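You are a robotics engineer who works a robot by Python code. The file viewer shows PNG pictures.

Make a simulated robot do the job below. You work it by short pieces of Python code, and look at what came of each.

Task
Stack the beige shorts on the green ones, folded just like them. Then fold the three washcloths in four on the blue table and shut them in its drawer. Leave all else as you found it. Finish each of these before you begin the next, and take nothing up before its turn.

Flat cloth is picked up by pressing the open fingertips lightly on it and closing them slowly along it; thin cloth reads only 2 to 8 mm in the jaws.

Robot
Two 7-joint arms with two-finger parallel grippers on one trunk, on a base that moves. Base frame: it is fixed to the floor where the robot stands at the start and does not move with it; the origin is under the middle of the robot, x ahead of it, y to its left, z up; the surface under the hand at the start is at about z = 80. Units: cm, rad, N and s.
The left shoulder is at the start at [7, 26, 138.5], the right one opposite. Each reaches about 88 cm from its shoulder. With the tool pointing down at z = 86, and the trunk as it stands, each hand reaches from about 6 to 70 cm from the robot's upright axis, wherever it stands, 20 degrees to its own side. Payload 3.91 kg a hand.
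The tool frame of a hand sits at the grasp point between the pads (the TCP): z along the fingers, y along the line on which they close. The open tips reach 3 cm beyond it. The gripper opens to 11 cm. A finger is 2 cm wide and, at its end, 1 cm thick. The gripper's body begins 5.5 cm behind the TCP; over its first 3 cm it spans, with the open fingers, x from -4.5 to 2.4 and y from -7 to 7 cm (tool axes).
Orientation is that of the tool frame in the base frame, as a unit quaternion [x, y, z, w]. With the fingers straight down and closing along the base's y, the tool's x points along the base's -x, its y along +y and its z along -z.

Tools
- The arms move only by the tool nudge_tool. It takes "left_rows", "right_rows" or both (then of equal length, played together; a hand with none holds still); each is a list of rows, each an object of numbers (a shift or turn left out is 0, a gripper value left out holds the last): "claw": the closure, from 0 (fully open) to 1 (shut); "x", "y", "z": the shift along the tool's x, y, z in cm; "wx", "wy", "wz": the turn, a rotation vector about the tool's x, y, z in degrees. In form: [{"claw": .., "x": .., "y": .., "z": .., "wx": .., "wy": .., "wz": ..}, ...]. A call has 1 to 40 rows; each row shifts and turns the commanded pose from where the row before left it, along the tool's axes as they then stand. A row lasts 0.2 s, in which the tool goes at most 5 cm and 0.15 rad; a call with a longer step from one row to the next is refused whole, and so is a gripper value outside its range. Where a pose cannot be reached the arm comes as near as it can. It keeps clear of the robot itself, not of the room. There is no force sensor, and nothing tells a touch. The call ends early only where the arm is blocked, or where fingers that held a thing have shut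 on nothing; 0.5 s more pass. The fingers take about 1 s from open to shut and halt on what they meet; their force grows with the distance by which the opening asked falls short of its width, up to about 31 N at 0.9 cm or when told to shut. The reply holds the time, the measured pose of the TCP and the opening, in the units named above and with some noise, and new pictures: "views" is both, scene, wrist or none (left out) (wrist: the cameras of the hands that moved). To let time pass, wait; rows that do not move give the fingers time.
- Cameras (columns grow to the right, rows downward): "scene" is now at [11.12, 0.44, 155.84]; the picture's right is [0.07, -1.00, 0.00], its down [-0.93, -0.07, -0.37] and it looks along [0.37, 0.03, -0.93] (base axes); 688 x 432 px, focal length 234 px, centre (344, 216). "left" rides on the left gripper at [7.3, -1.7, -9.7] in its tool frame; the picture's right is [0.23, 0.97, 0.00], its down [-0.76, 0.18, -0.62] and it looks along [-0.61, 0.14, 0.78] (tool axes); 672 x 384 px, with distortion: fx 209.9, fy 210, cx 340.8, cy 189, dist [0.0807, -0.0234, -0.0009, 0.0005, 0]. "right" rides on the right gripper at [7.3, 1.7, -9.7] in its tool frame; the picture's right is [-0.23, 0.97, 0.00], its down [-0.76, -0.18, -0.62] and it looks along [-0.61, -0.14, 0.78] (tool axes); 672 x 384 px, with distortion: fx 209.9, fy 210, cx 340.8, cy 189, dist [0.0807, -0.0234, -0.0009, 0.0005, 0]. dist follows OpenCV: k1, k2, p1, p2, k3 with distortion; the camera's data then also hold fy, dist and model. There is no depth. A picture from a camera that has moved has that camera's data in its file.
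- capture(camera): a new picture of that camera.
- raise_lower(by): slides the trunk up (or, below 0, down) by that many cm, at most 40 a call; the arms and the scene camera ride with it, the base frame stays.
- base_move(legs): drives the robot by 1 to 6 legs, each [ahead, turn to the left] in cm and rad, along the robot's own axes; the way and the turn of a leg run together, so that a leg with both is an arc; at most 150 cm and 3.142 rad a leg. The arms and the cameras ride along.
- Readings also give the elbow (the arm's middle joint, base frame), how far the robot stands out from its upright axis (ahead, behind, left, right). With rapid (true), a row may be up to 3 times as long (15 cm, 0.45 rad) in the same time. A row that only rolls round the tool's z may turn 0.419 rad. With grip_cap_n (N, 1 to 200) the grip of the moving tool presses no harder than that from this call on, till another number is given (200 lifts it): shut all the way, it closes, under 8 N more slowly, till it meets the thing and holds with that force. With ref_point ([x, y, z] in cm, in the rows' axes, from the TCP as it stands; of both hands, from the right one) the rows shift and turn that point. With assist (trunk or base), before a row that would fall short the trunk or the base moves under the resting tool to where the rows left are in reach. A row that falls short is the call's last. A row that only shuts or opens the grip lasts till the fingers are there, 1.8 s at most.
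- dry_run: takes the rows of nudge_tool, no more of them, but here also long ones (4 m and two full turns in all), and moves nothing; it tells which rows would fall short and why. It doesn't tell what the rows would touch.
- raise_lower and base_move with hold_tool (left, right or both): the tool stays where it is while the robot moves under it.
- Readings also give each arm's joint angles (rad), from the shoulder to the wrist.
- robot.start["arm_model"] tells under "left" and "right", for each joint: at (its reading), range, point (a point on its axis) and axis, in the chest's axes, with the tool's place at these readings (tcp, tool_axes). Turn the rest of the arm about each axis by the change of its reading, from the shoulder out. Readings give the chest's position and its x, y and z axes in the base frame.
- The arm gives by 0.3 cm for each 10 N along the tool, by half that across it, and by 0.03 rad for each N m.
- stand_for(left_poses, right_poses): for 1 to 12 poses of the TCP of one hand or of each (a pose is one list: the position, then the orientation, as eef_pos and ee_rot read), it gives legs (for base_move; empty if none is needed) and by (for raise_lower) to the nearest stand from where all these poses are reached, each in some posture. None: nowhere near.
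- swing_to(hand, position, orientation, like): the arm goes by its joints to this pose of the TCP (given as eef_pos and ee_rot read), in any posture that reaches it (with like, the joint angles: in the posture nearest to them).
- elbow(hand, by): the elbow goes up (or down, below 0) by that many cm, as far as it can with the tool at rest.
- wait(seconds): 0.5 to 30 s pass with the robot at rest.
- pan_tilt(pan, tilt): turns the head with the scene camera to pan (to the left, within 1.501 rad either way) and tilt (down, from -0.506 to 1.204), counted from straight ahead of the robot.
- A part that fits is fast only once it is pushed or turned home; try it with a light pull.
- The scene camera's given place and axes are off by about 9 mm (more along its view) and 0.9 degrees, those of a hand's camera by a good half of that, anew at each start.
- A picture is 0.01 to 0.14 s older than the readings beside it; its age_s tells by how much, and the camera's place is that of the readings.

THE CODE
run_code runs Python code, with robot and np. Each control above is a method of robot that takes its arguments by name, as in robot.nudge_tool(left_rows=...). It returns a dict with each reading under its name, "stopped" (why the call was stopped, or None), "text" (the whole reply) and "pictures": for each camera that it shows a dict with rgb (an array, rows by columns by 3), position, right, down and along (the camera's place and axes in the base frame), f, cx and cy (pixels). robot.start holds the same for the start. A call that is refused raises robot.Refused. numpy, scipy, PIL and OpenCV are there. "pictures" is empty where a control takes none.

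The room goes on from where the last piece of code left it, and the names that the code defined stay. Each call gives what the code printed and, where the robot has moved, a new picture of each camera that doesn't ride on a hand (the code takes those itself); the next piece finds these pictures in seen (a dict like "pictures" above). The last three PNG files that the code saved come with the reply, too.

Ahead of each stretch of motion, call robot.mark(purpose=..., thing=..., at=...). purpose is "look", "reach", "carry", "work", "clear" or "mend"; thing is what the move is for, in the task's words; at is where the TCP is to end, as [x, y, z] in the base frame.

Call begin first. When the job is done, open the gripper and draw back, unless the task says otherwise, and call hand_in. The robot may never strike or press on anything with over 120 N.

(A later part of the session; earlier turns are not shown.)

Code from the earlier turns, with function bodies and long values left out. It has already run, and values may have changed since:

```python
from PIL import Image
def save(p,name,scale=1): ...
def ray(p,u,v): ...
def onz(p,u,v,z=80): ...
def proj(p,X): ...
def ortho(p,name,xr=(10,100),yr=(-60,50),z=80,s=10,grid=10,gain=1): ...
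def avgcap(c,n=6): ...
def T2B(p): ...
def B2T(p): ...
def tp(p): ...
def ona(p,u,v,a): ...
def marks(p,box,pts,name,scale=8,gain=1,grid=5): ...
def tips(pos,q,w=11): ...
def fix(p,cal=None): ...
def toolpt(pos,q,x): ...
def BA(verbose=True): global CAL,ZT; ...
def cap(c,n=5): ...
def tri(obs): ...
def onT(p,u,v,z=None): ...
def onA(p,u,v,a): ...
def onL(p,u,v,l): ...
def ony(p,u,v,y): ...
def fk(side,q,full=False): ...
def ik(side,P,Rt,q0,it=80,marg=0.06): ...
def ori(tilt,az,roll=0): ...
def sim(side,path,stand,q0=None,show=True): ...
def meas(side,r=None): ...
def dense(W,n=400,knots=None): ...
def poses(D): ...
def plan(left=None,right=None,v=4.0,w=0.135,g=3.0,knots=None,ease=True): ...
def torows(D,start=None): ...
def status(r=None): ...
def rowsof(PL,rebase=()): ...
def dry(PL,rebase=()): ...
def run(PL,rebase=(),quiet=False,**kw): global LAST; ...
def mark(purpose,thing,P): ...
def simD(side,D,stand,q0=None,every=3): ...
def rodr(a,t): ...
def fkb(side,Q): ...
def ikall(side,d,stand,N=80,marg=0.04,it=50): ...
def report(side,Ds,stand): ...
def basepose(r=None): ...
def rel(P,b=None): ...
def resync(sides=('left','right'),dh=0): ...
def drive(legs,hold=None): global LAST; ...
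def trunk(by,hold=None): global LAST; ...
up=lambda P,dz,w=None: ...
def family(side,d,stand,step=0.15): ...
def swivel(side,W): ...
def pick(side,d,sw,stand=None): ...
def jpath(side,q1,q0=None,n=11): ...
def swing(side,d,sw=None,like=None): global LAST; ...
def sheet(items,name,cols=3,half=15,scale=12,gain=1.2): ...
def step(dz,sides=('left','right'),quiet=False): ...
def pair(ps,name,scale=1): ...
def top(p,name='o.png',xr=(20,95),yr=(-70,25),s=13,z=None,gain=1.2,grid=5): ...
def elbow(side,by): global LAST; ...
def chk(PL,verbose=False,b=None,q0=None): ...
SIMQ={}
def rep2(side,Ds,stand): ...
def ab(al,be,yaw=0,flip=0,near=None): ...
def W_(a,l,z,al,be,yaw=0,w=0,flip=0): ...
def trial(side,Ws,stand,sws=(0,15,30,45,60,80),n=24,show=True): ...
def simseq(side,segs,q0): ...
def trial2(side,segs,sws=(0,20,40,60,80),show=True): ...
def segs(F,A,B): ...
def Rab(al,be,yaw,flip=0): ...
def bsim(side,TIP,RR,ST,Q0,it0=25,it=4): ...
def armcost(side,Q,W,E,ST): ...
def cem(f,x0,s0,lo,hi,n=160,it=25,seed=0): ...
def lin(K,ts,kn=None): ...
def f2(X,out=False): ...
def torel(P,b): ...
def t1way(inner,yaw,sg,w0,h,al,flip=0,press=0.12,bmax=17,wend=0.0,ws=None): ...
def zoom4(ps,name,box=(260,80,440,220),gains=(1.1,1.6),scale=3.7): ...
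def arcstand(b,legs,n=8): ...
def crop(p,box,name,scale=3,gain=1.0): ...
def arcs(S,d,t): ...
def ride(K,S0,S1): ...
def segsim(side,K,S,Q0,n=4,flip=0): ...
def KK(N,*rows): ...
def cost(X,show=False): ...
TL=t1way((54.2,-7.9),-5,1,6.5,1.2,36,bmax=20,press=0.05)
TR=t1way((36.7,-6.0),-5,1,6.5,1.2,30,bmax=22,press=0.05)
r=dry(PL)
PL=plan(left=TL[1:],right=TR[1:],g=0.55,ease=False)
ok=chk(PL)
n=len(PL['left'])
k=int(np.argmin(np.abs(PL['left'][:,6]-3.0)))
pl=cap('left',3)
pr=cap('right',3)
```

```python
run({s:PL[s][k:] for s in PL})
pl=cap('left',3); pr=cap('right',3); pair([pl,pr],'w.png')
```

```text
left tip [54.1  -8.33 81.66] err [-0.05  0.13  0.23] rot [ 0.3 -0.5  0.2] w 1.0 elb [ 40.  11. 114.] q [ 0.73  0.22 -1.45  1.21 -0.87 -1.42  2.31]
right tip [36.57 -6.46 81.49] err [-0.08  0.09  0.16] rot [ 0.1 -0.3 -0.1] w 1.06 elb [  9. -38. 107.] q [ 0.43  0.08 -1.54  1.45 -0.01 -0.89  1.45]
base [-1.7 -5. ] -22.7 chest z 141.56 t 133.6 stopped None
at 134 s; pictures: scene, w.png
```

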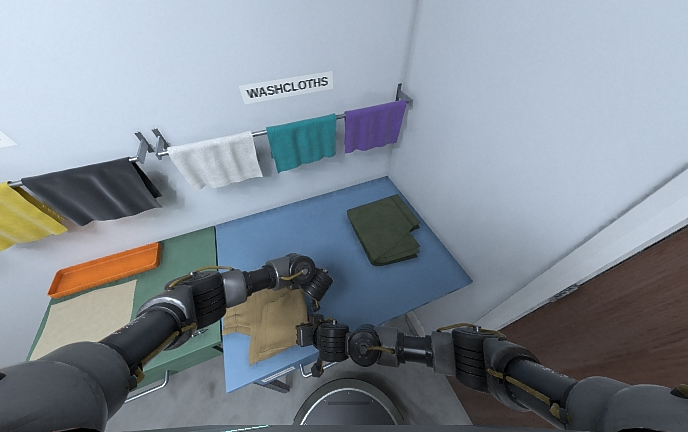

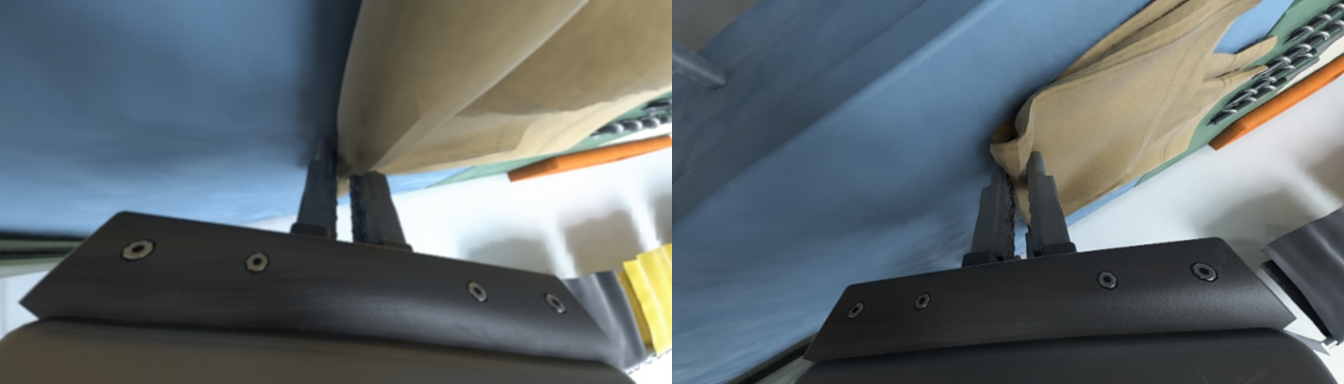

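```python
def two(c,yaw,z,L,R,half=8.8,w=0):
    e=np.array([np.cos(np.radians(yaw)),np.sin(np.radians(yaw))])*half
    return W_(c[0]+e[0],c[1]+e[1],z,L[0],L[1],yaw,w),W_(c[0]-e[0],c[1]-e[1],z,R[0],R[1],yaw,w)
A=two((46.5,-8),-5,87,(37,12),(32,17)); B=two((49,-12),-1,97,(40,-8),(36,4)); C=two((52,-22),8,109,(43,-33),(42,-15))
PL=plan(left=[A[0],B[0],C[0]],right=[A[1],B[1],C[1]],v=3)
ok=chk(PL); r=dry(PL)
k=int(np.argmin(np.abs(PL['left'][:,2]-94))); print(k)
if ok and 'every row' in r['text']:
    mark('carry','beige shorts',W_(69.5,-40,84.5,26,-30,0)); run({s:PL[s][:k+1] for s in PL})
    pl=cap('left',3); pr=cap('right',3); pair([pl,pr],'w.png')
```

```text
left n 13 err 0.0 elbow l 11..18 zmin 114 end [ 44.  14. 117.] wrist lmin -14 amax 48 camz 86.7 j2min 0.22 margin j5 0.38 qend [ 0.8   0.33 -0.94  1.81 -0.87 -1.44  2.6 ]
right n 13 err 0.0 elbow l -40..-38 zmin 107 end [ 11. -40. 108.] wrist lmin -27 amax 28 camz 89.1 j2min 0.06 margin j6 0.27 qend [ 0.45  0.09 -0.89  2.12 -0.39 -1.73  0.68]
rows 13
every row is in reach
5
left tip [ 56.78 -10.38  93.17] err [-0.03  0.15  0.04] rot [-0.2 -0.1  0.3] w 0.92 elb [ 41.  18. 115.] q [ 0.69  0.4  -1.1   1.67 -1.06 -1.45  2.43]
right tip [39.18 -9.59 93.13] err [-0.04  0.07 -0.01] rot [-0.1 -0.1  0.1] w 1.04 elb [ 12. -39. 109.] q [ 0.52  0.08 -1.43  1.77 -0.15 -1.37  1.38]
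base [-1.7 -5. ] -22.7 chest z 141.48 t 135.2 stopped None
at 136 s; pictures: scene, w.png
```

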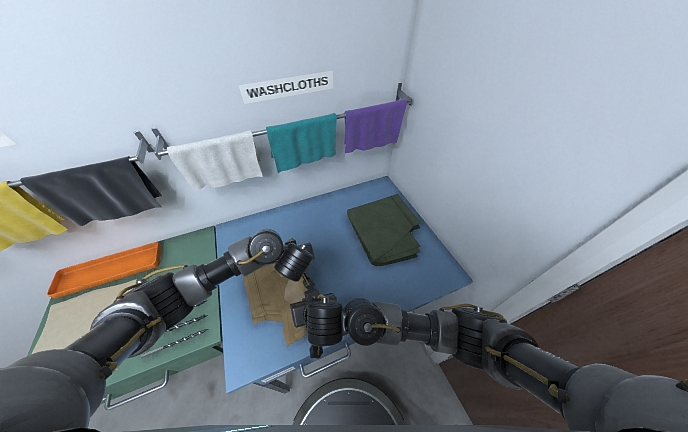

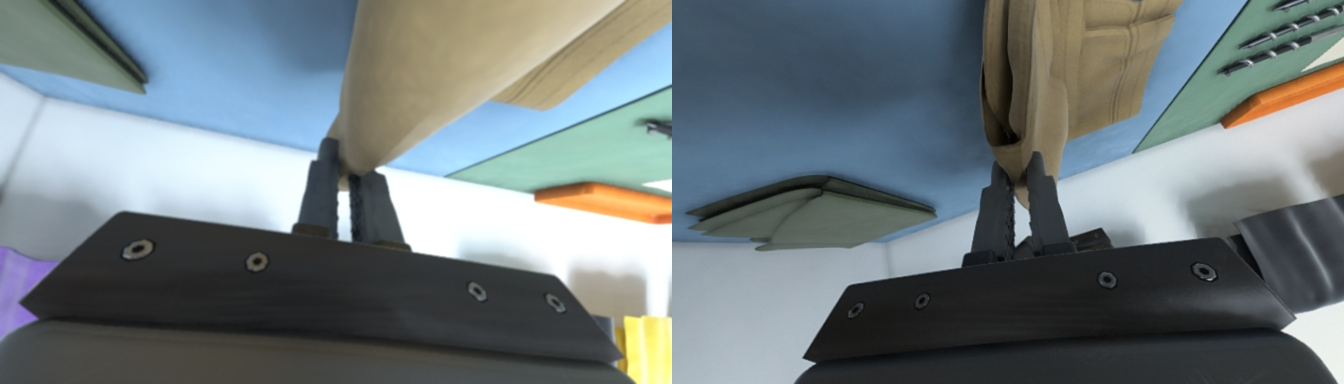

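```python
run({s:PL[s][k:] for s in PL})
p=cap('scene',4); pl=cap('left',3); pr=cap('right',3); pair([pl,pr],'w.png'); crop(p,(250,170,450,370),'c.png',4.5,1.2)
```

```text
left tip [ 60.65 -20.71 109.05] err [-0.06  0.06  0.05] rot [ 0.1 -0.1 -0.1] w 0.91 elb [ 44.  14. 117.] q [ 0.79  0.33 -0.92  1.82 -0.84 -1.45  2.56]
right tip [ 43.27 -23.09 109.03] err [-0.01  0.13  0.03] rot [-0.1  0.1 -0.2] w 0.94 elb [ 11. -40. 108.] q [ 0.46  0.1  -0.9   2.13 -0.37 -1.74  0.68]
base [-1.7 -5. ] -22.7 chest z 141.5 t 138.1 stopped None
at 140 s; pictures: scene, w.png, c.png
```

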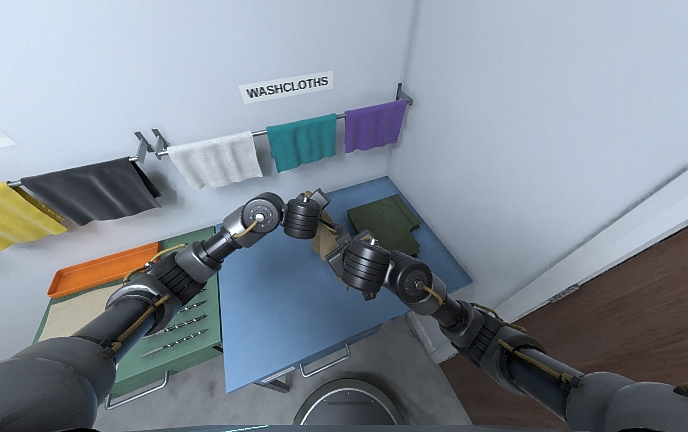

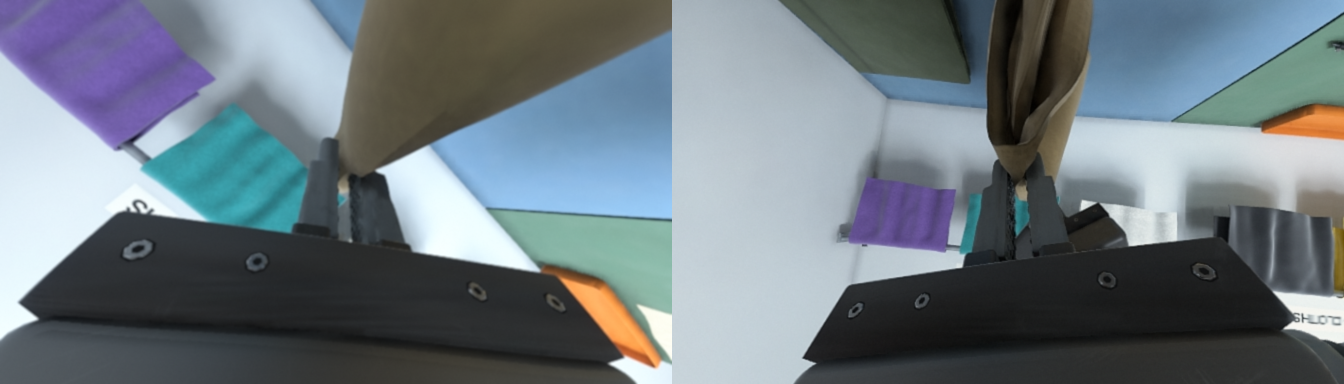

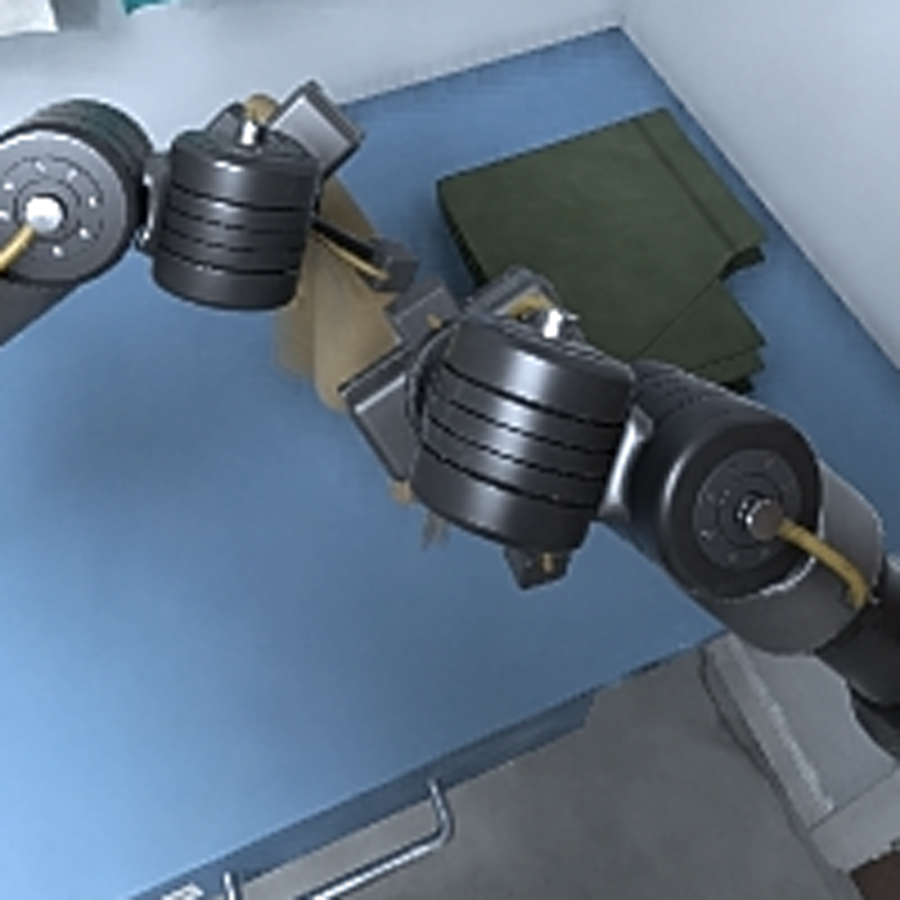

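```python
marks(p,(295,200,375,300),[],'c.png',scale=10,gain=1.3)
for z in (80,82,84,86,88,90,92):
    print(z,onT(p,313.5,252,z).round(1),onT(p,324,260.5,z).round(1),onT(p,345,291,z).round(1))
```

```text
80 [ 62.1 -17.5  80. ] [ 56.8 -20.1  80. ] [ 42.3 -22.9  80. ]
82 [ 60.9 -17.3  82. ] [ 55.7 -19.9  82. ] [ 41.5 -22.6  82. ]
84 [ 59.6 -17.2  84. ] [ 54.6 -19.6  84. ] [ 40.8 -22.3  84. ]
86 [ 58.3 -17.   86. ] [ 53.4 -19.4  86. ] [ 40. -22.  86.]
88 [ 57.1 -16.8  88. ] [ 52.3 -19.2  88. ] [ 39.2 -21.7  88. ]
90 [ 55.8 -16.7  90. ] [ 51.2 -18.9  90. ] [ 38.5 -21.3  90. ]
92 [ 54.6 -16.5  92. ] [ 50.1 -18.7  92. ] [ 37.7 -21.   92. ]
at 140 s; pictures: c.png
```

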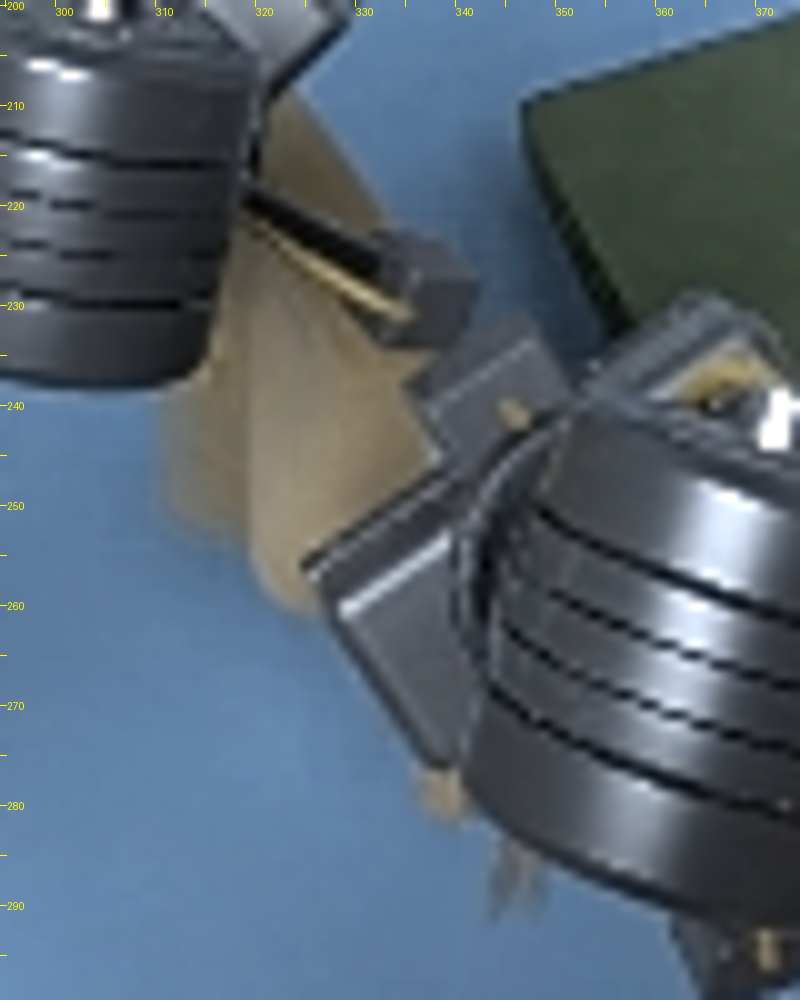

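```python
D=two((53,-23.5),8,112,(45,-35),(45,-15))
PL=plan(left=[D[0]],right=[D[1]],v=2)
ok=chk(PL); r=dry(PL)
if ok and 'every row' in r['text']:
    run(PL,quiet=True); drive([[9.5,float(np.radians(-15.5))]])
    p=cap('scene',4); pl=cap('left',3); pr=cap('right',3); pair([pl,pr],'w.png'); crop(p,(250,170,450,370),'c.png',4.5,1.2)
```

```text
left n 2 err 0.0 elbow l 13..14 zmin 117 end [ 44.  13. 118.] wrist lmin -16 amax 48 camz 113.6 j2min 0.29 margin j7 0.45 qend [ 0.83  0.29 -0.91  1.8  -0.83 -1.48  2.55]
right n 2 err 0.0 elbow l -40..-40 zmin 108 end [ 11. -40. 108.] wrist lmin -29 amax 28 camz 113.0 j2min 0.08 margin j6 0.27 qend [ 0.44  0.08 -0.81  2.17 -0.34 -1.73  0.56]
rows 2
every row is in reach
left tip [ 62.99 -42.87 112.06] err [0. 0. 0.] rot [-0.  0. -0.] w 0.94 elb [ 55.  -5. 118.] q [ 0.82  0.29 -0.89  1.81 -0.82 -1.48  2.53]
right tip [ 45.6  -40.7  111.99] err [0. 0. 0.] rot [-0.  0. -0.] w 0.92 elb [  9. -47. 108.] q [ 0.45  0.08 -0.82  2.17 -0.34 -1.73  0.56]
base [ 6.1 -9.9] -38.0 chest z 141.5 t 143.9 stopped None
at 146 s; pictures: scene, w.png, c.png
```

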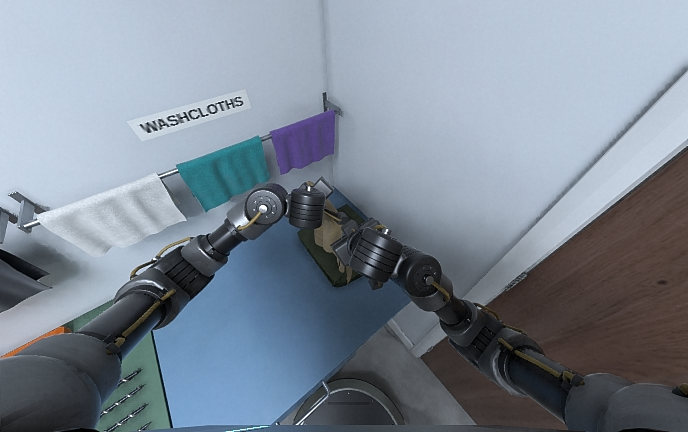

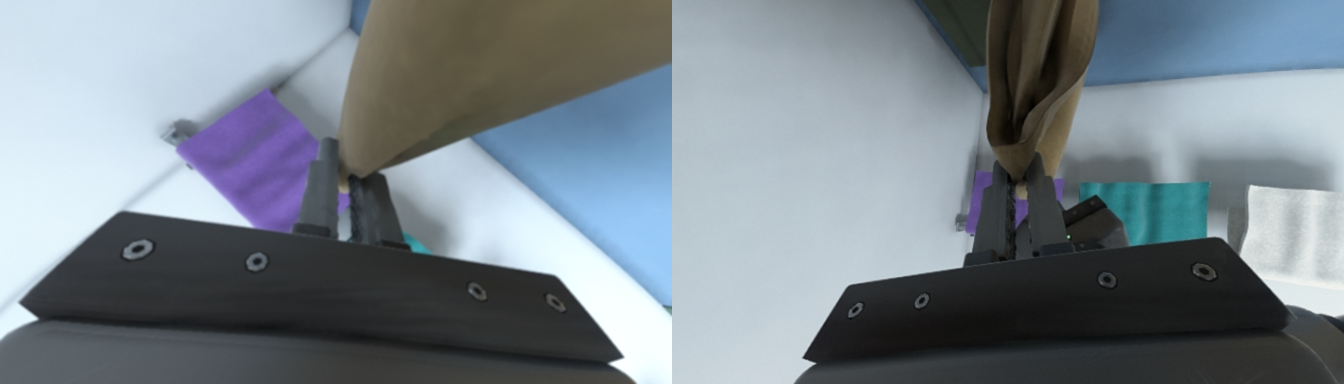

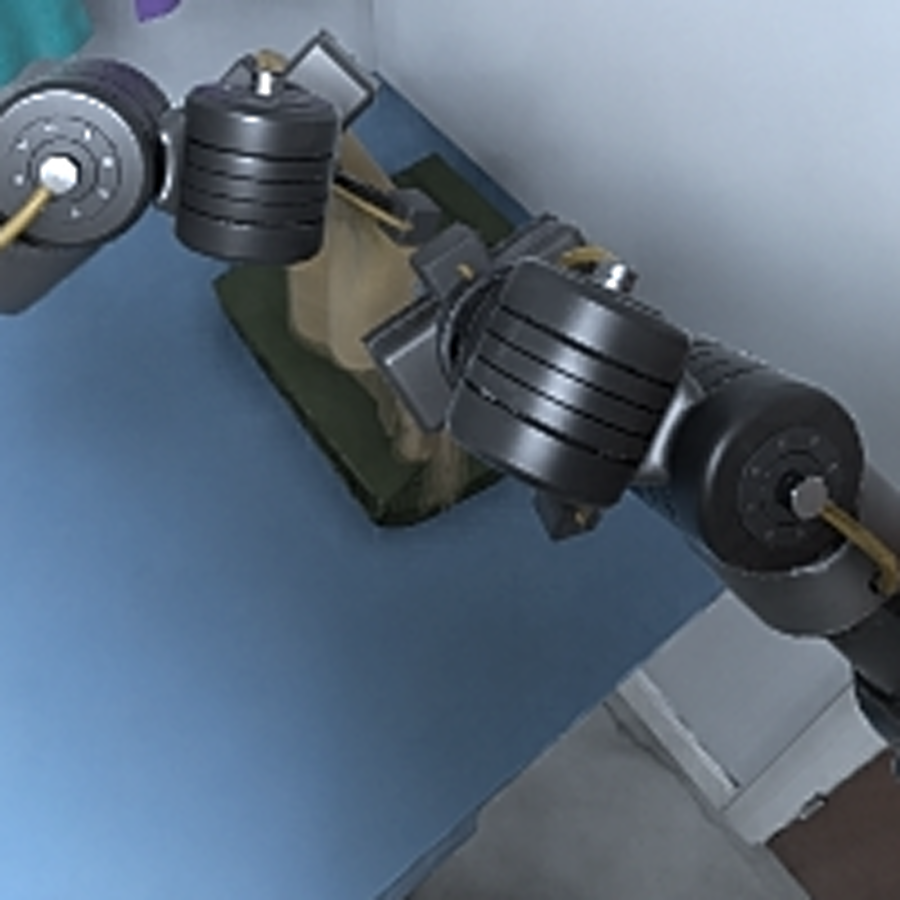

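```python
M=two((58.5,-53),-3,111.8,(35,-43),(42,-25)); H=two((60.8,-63.5),0,110.8,(23,-50),(39,-33))
PL=plan(left=[M[0],H[0]],right=[M[1],H[1]],v=2.2)
ok=chk(PL,3); r=dry(PL)
q0={s:SIMQ[s] for s in SIMQ}
```

```text
left n 12 err 0.0 elbow l -19..-4 zmin 118 end [ 53. -19. 128.] wrist lmin -48 amax 61 camz 116.2 j2min -0.04 margin j2 0.36 qend [ 1.17 -0.04 -1.06  0.71 -0.43 -0.54  2.38]
   [ 63. -43. 112.  54. -37. -45.   0.] [ 0.82  0.29 -0.89  1.81 -0.82 -1.48  2.53] [ 55.  -4. 118.]
   [ 65. -47. 112.  54. -41. -50.   0.] [ 0.94  0.28 -1.01  1.63 -0.7  -1.3   2.57] [ 57.  -7. 121.]
   [ 67. -53. 112.  53. -47. -58.   0.] [ 1.04  0.21 -1.08  1.39 -0.56 -1.08  2.53] [ 57. -10. 124.]
   [ 69. -59. 111.  53. -54. -65.   0.] [ 1.1   0.1  -1.09  1.09 -0.47 -0.83  2.46] [ 55. -14. 126.]
   [ 70. -64. 111.  54. -61. -72.   0.] [ 1.17 -0.04 -1.06  0.71 -0.43 -0.54  2.38] [ 53. -19. 128.]
right n 12 err 0.0 elbow l -53..-47 zmin 108 end [ 11. -53. 112.] wrist lmin -56 amax 38 camz 114.4 j2min 0.08 margin j6 0.29 qend [ 0.59  0.18 -0.46  1.72 -0.4  -1.36  0.04]
   [ 46. -41. 112.  47. -22. -21.   0.] [ 0.45  0.08 -0.81  2.17 -0.34 -1.73  0.56] [  9. -47. 108.]
   [ 48. -46. 112.  47. -25. -27.   0.] [ 0.45  0.08 -0.69  2.09 -0.33 -1.66  0.36] [ 10. -47. 109.]
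   [ 50. -52. 112.  48. -28. -34.   0.] [ 0.48  0.08 -0.56  1.97 -0.35 -1.57  0.18] [ 10. -48. 109.]
   [ 51. -58. 111.  48. -31. -41.   0.] [ 0.53  0.12 -0.47  1.84 -0.39 -1.46  0.08] [ 11. -50. 110.]
   [ 52. -64. 111.  49. -34. -46.   0.] [ 0.59  0.18 -0.46  1.72 -0.4  -1.36  0.04] [ 11. -53. 112.]
rows 12
every row is in reach
at 147 s; pictures: scene
```

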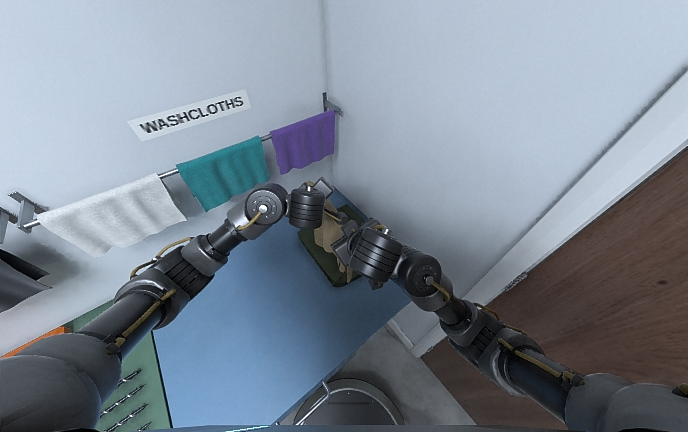

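```python
run(PL)
p=cap('scene',1); pl=cap('left',1); pr=cap('right',1); pair([pl,pr],'w.png'); crop(p,(290,150,450,310),'c.png',6,1.4)
```

```text
left tip [ 69.46 -63.68 110.74] err [-0.14 -0.18 -0.06] rot [ 0.1 -0.  -0.3] w 0.92 elb [ 53. -19. 128.] q [ 1.16 -0.04 -1.06  0.71 -0.43 -0.55  2.37]
right tip [ 52.02 -63.63 110.71] err [ 0.02 -0.13 -0.09] rot [-0.2  0.1 -0. ] w 0.88 elb [ 10. -53. 112.] q [ 0.59  0.18 -0.47  1.72 -0.39 -1.35  0.04]
base [ 6.1 -9.9] -38.0 chest z 141.57 t 149.7 stopped None
at 150 s; pictures: scene, w.png, c.png
```

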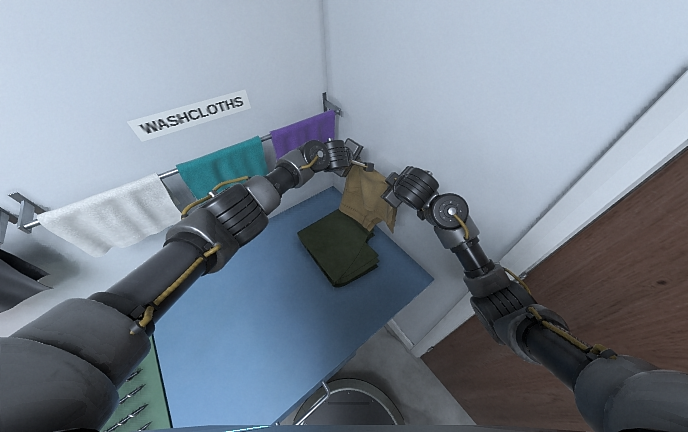

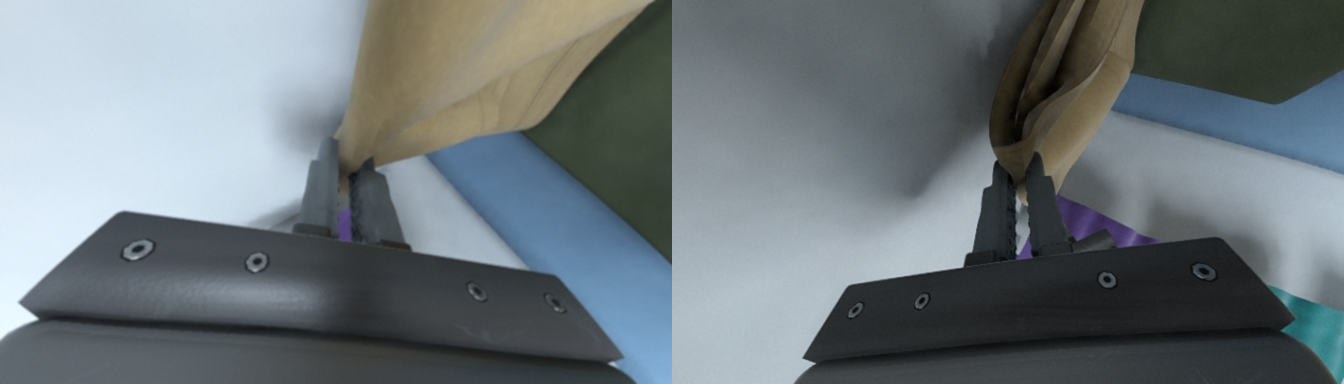

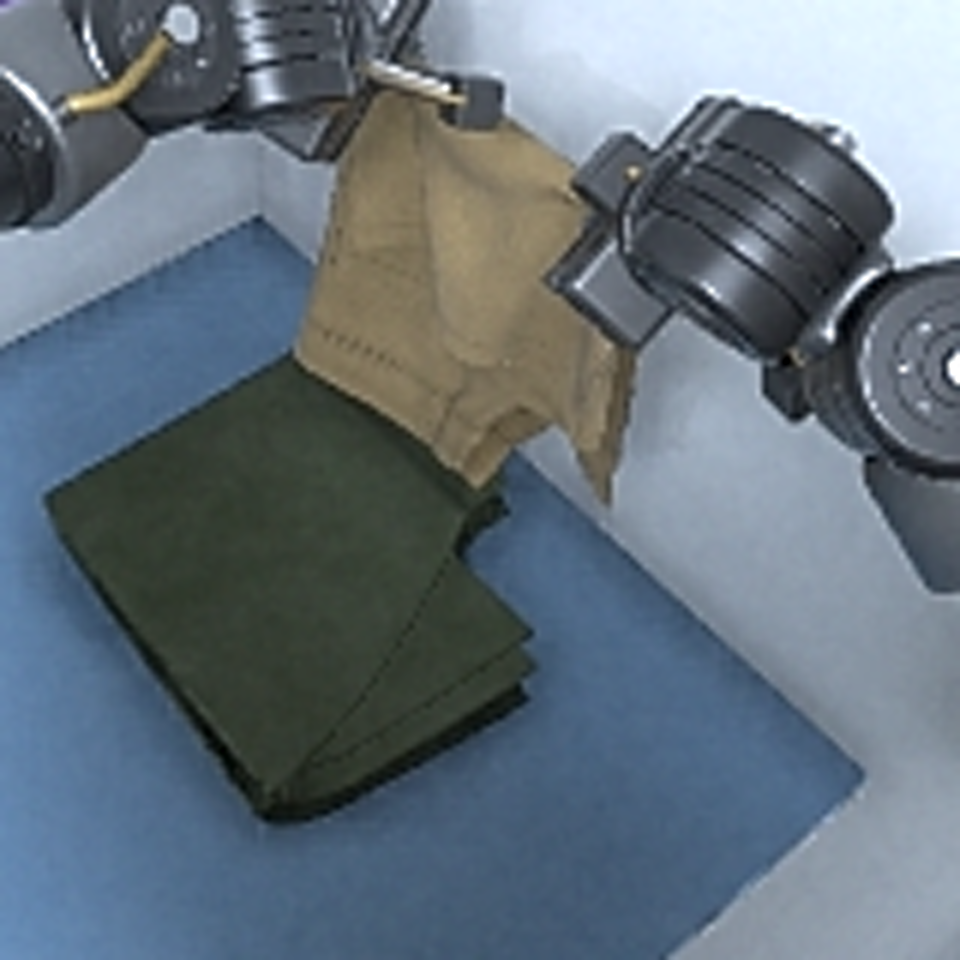

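```python
ps=[cap('scene',1) for i in range(3)]; p=cap('scene',4); pl=cap('left',4)
a=marks(p,(325,185,405,245),[],None,scale=10,gain=1.4); b=marks(pl,(470,70,590,160),[],None,scale=6.66,gain=1.4,grid=10)
im=Image.new('RGB',(1600,600)); im.paste(a,(0,0)); im.paste(b,(800,0)); im.save('c.png')
print(B2T(tri([(p,338.6,208.8),(pl,527,130)])).round(1))
for z in (82,83,84,85,86): print(z,onT(p,338.6,208.8,z).round(1),onT(p,369,231,z).round(1),onT(pl,527,130,z).round(1))
```

```text
[ 74.6 -58.8  83.4]
82 [ 75.5 -59.6  82. ] [ 57.6 -62.   82. ] [ 75.4 -58.8  82. ]
83 [ 74.8 -59.1  83. ] [ 57.1 -61.4  83. ] [ 74.9 -58.8  83. ]
84 [ 74.  -58.5  84. ] [ 56.6 -60.9  84. ] [ 74.5 -58.7  84. ]
85 [ 73.3 -58.   85. ] [ 56.1 -60.3  85. ] [ 74.  -58.7  85. ]
86 [ 72.6 -57.5  86. ] [ 55.6 -59.8  86. ] [ 73.5 -58.7  86. ]
at 151 s; pictures: c.png
```

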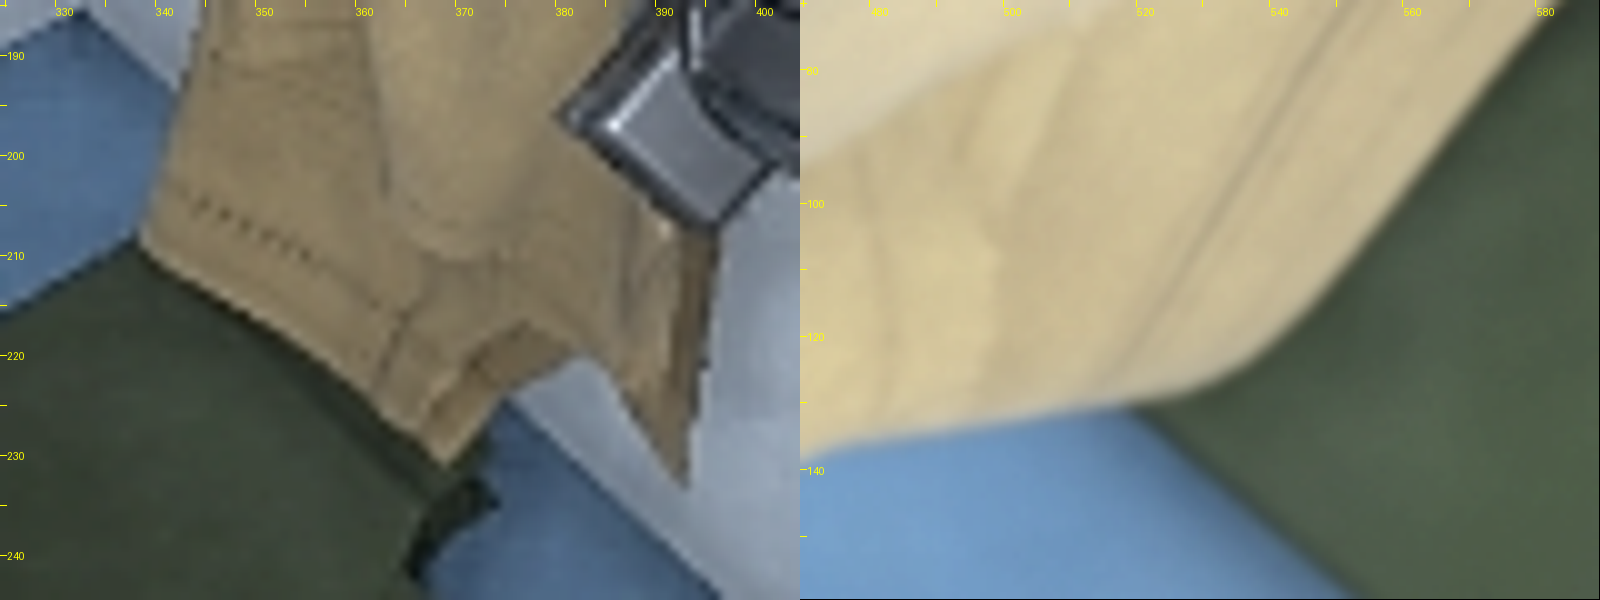

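```python
H2=two((60.9,-63.8),0,113.3,(24,-51),(40,-34))
PL=plan(left=[H2[0]],right=[H2[1]],v=0.9)
ok=chk(PL); run(PL)
p=cap('scene',2); pl=cap('left',2)
a=marks(p,(325,180,405,240),[],None,scale=10,gain=1.4); b=marks(pl,(440,40,600,160),[],None,scale=5,gain=1.2,grid=10)
im=Image.new('RGB',(1600,600)); im.paste(a,(0,0)); im.paste(b,(800,0)); im.save('c.png')
```

```text
left n 4 err 0.0 elbow l -19..-19 zmin 128 end [ 53. -19. 129.] wrist lmin -48 amax 61 camz 118.1 j2min -0.04 margin j2 0.37 qend [ 1.18 -0.03 -1.04  0.77 -0.44 -0.6   2.39]
right n 4 err 0.0 elbow l -53..-53 zmin 112 end [ 11. -53. 112.] wrist lmin -57 amax 38 camz 114.4 j2min 0.15 margin j2 0.55 qend [ 0.6   0.15 -0.4   1.75 -0.44 -1.39  0.01]
left tip [ 69.68 -63.93 113.15] err [-0.02 -0.13 -0.15] rot [0.3 0.1 0.1] w 0.91 elb [ 53. -19. 129.] q [ 1.18 -0.04 -1.03  0.76 -0.44 -0.6   2.38]
right tip [ 52.17 -63.87 113.18] err [ 0.07 -0.07 -0.12] rot [0.3 0.1 0.1] w 0.72 elb [ 12. -53. 112.] q [ 0.6   0.14 -0.39  1.74 -0.45 -1.4   0.  ]
base [ 6.1 -9.9] -38.2 chest z 141.57 t 151.9 stopped None
at 153 s; pictures: scene, c.png
```

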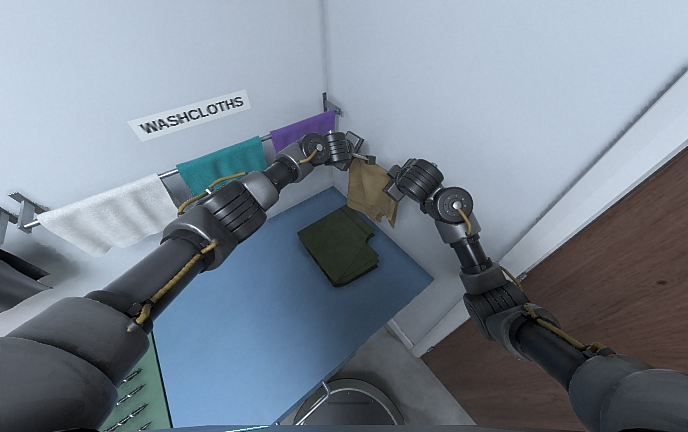

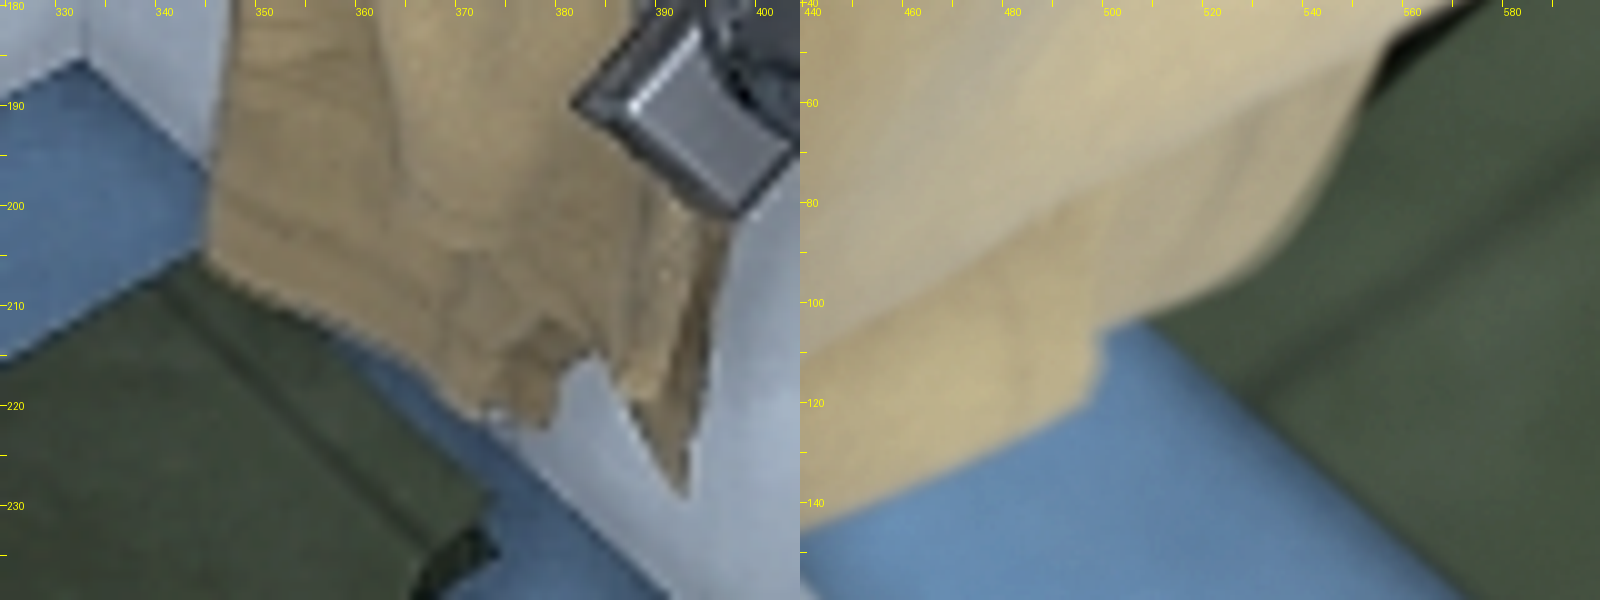

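```python
print(B2T(tri([(p,345,206.3),(pl,528,95)])).round(1))
for z in (83,84,85,86,87): print(z,onT(p,345,206.3,z).round(1),onT(p,372,221.5,z).round(1),onT(p,379,222.5,z).round(1),onT(pl,528,95,z).round(1))
for z in (88,90,92,94): print(z,onT(p,393,229.5,z).round(1))
pr=cap('right',2); pl=cap('left',2); pair([pl,pr],'w.png'); crop(pr,(280,0,500,240),'c.png',4,1.6)
```

```text
[ 74.2 -62.7  82.4]
83 [ 74.1 -62.2  83. ] [ 60.  -65.8  83. ] [ 57.8 -67.7  83. ] [ 73.6 -62.9  83. ]
84 [ 73.4 -61.7  84. ] [ 59.5 -65.2  84. ] [ 57.3 -67.1  84. ] [ 73.2 -62.8  84. ]
85 [ 72.7 -61.1  85. ] [ 58.9 -64.6  85. ] [ 56.7 -66.5  85. ] [ 72.8 -62.7  85. ]
86 [ 72.  -60.6  86. ] [ 58.4 -64.   86. ] [ 56.2 -65.8  86. ] [ 72.4 -62.6  86. ]
87 [ 71.2 -60.   87. ] [ 57.9 -63.4  87. ] [ 55.7 -65.2  87. ] [ 72.  -62.4  87. ]
88 [ 49.3 -66.4  88. ]
90 [ 48.4 -65.1  90. ]
92 [ 47.5 -63.8  92. ]
94 [ 46.7 -62.5  94. ]
at 154 s; pictures: w.png, c.png
```

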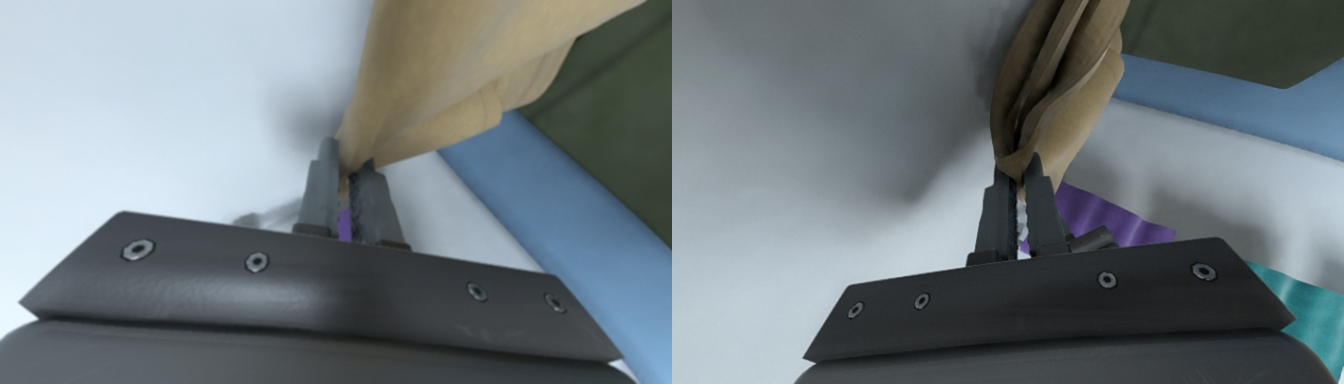

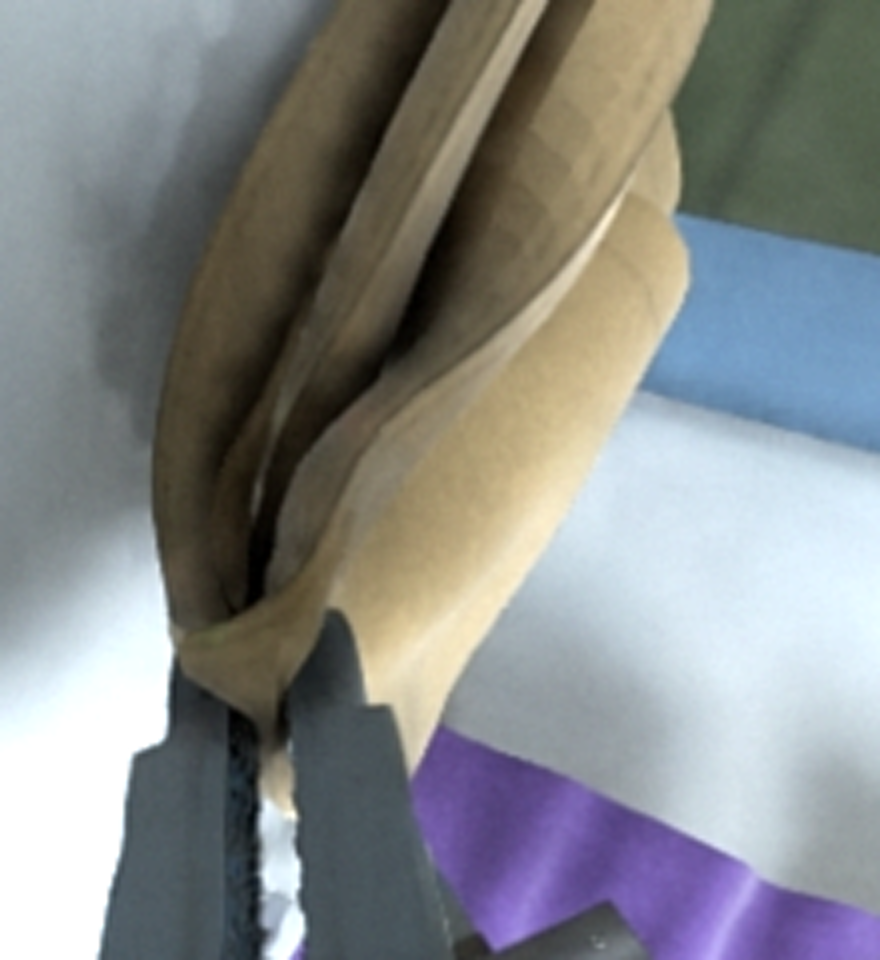

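```python
p=cap('scene',6); pl=cap('left',4)
a=marks(p,(335,155,415,240),[],None,scale=11,gain=1.5); a.save('a.png'); b=marks(pl,(330,0,650,200),[],None,scale=3.5,gain=1.1,grid=10); b.save('b.png')
for l in (-61,-62,-63,-64,-65): print(l,onL(p,348,184.5,l).round(1),onL(pl,498,120,l).round(1))
```

```text
-61 [ 70.5 -61.   99.5] [ 69.6 -61.   99.3]
-62 [ 71.7 -62.   98. ] [ 74.2 -62.   90.4]
-63 [ 73.  -63.   96.6] [ 78.7 -63.   81.5]
-64 [ 74.2 -64.   95.1] [ 83.3 -64.   72.6]
-65 [ 75.5 -65.   93.7] [ 87.9 -65.   63.7]
at 154 s; pictures: a.png, b.png
```

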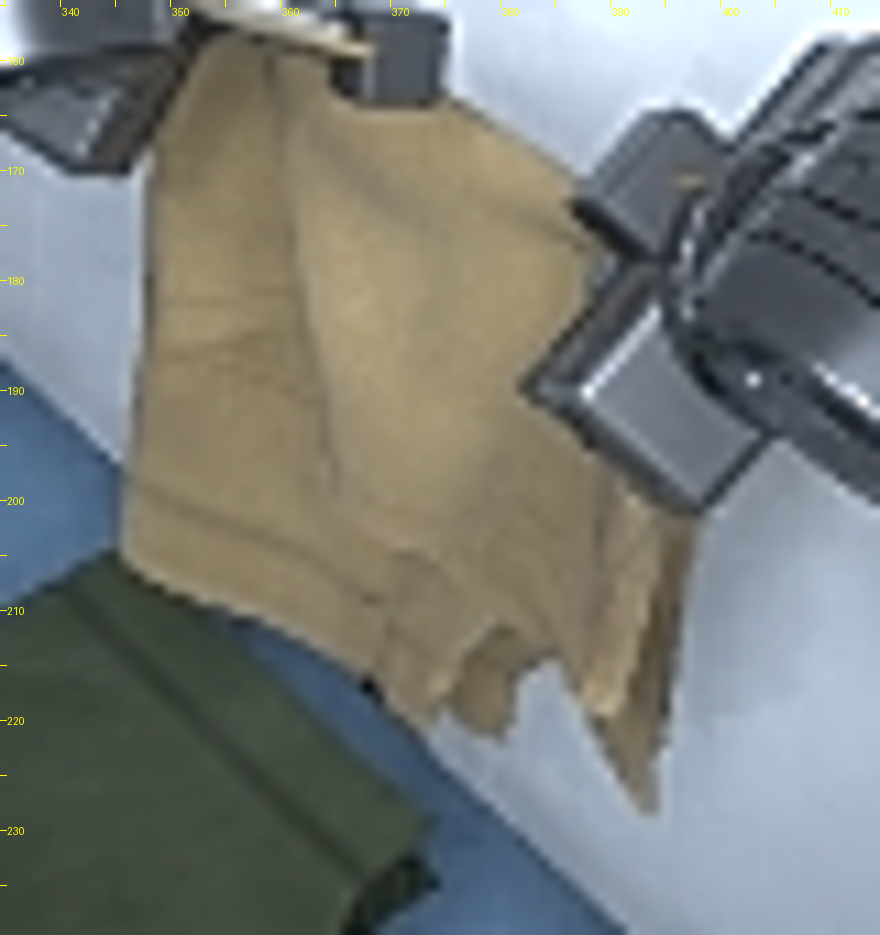

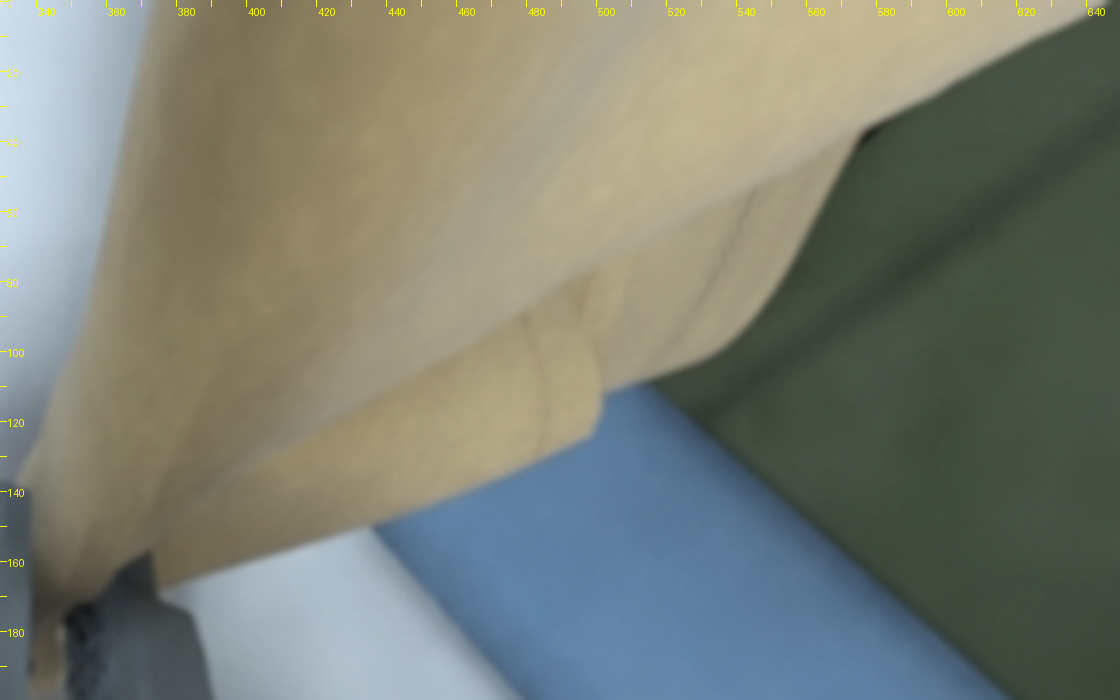

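```python
Lw=[W_(70.0,-65,115.2,24,-56,0),W_(70.0,-64.5,112.5,24,-55,0),W_(69.9,-60.7,108,24,-52,0),W_(69.8,-56.8,104,24,-50,0)]
Rw=[W_(52.4,-65,114,40,-39,0),W_(52.4,-64.4,111.6,40,-38,0),W_(52.3,-60.6,107.4,40,-34,0),W_(52.2,-56.8,103.6,40,-31,0)]
PL=plan(left=Lw,right=Rw,v=1.3)
ok=chk(PL); r=dry(PL)
print(np.round(PL['left'][:,:3],1).tolist())
```

```text
left n 14 err 0.0 elbow l -19..-12 zmin 122 end [ 55. -12. 122.] wrist lmin -48 amax 61 camz 111.2 j2min -0.03 margin j2 0.37 qend [ 0.99  0.15 -1.11  1.01 -0.33 -0.61  2.37]
right n 14 err 0.0 elbow l -57..-53 zmin 112 end [  8. -55. 112.] wrist lmin -57 amax 38 camz 107.1 j2min 0.15 margin j2 0.57 qend [ 0.6   0.28 -0.89  1.7  -0.1  -1.26  0.19]
  !! near the side wall
rows 14
every row is in reach
[[69.7, -63.8, 113.3], [69.8, -64.1, 113.9], [70.0, -64.9, 115.0], [70.0, -64.8, 114.2], [70.0, -64.6, 112.9], [70.0, -64.1, 111.8], [70.0, -63.4, 110.8], [69.9, -62.5, 109.9], [69.9, -61.6, 109.0], [69.9, -60.7, 108.0], [69.9, -59.9, 107.1], [69.9, -59.0, 106.2], [69.8, -58.1, 105.3], [69.8, -57.3, 104.4], [69.8, -56.8, 104.0]]
at 154 s; pictures: scene
```

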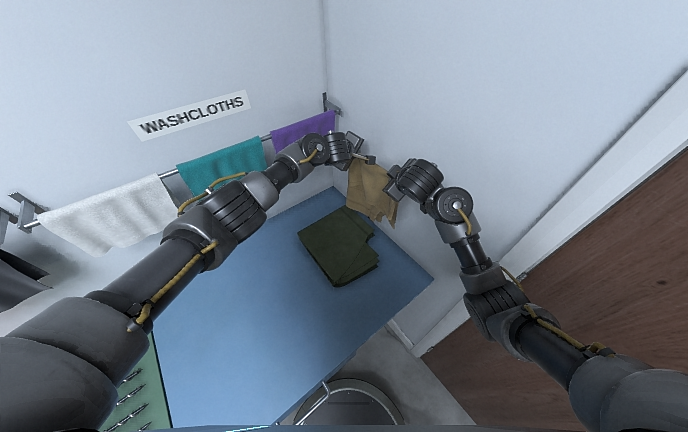

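```python
Rw=[W_(52.4,-64.6,113.8,42,-34,0),W_(52.4,-64.2,111.6,42,-33,0),W_(52.3,-60.6,107.4,42,-29,0),W_(52.2,-56.8,103.6,42,-26,0)]
PL=plan(left=Lw,right=Rw,v=1.3)
ok=chk(PL); r=dry(PL)
if ok and 'every row' in r['text']:
    run(PL)
    p=cap('scene',3); pl=cap('left',2); pr=cap('right',2); pair([pl,pr],'w.png'); crop(p,(290,150,450,310),'c.png',6,1.4)
```

```text
left n 14 err 0.0 elbow l -19..-12 zmin 122 end [ 55. -12. 122.] wrist lmin -48 amax 61 camz 111.2 j2min -0.03 margin j2 0.37 qend [ 0.99  0.15 -1.11  1.01 -0.33 -0.61  2.37]
right n 14 err 0.0 elbow l -53..-51 zmin 110 end [  8. -51. 110.] wrist lmin -57 amax 38 camz 107.0 j2min 0.15 margin j2 0.55 qend [ 0.49  0.2  -0.65  1.7  -0.2  -1.21  0.09]
rows 14
every row is in reach
left tip [ 69.75 -56.86 103.89] err [-0.05 -0.06 -0.11] rot [ 0.1 -0.  -0. ] w 0.9 elb [ 55. -12. 122.] q [ 1.    0.14 -1.12  1.   -0.32 -0.6   2.38]
right tip [ 52.23 -56.86 103.47] err [ 0.03 -0.06 -0.13] rot [-0.  -0.1 -0.2] w 0.72 elb [  8. -52. 110.] q [ 0.49  0.2  -0.66  1.7  -0.19 -1.21  0.09]
base [ 6.1 -9.9] -38.2 chest z 141.53 t 157.1 stopped None
at 158 s; pictures: scene, w.png, c.png
```

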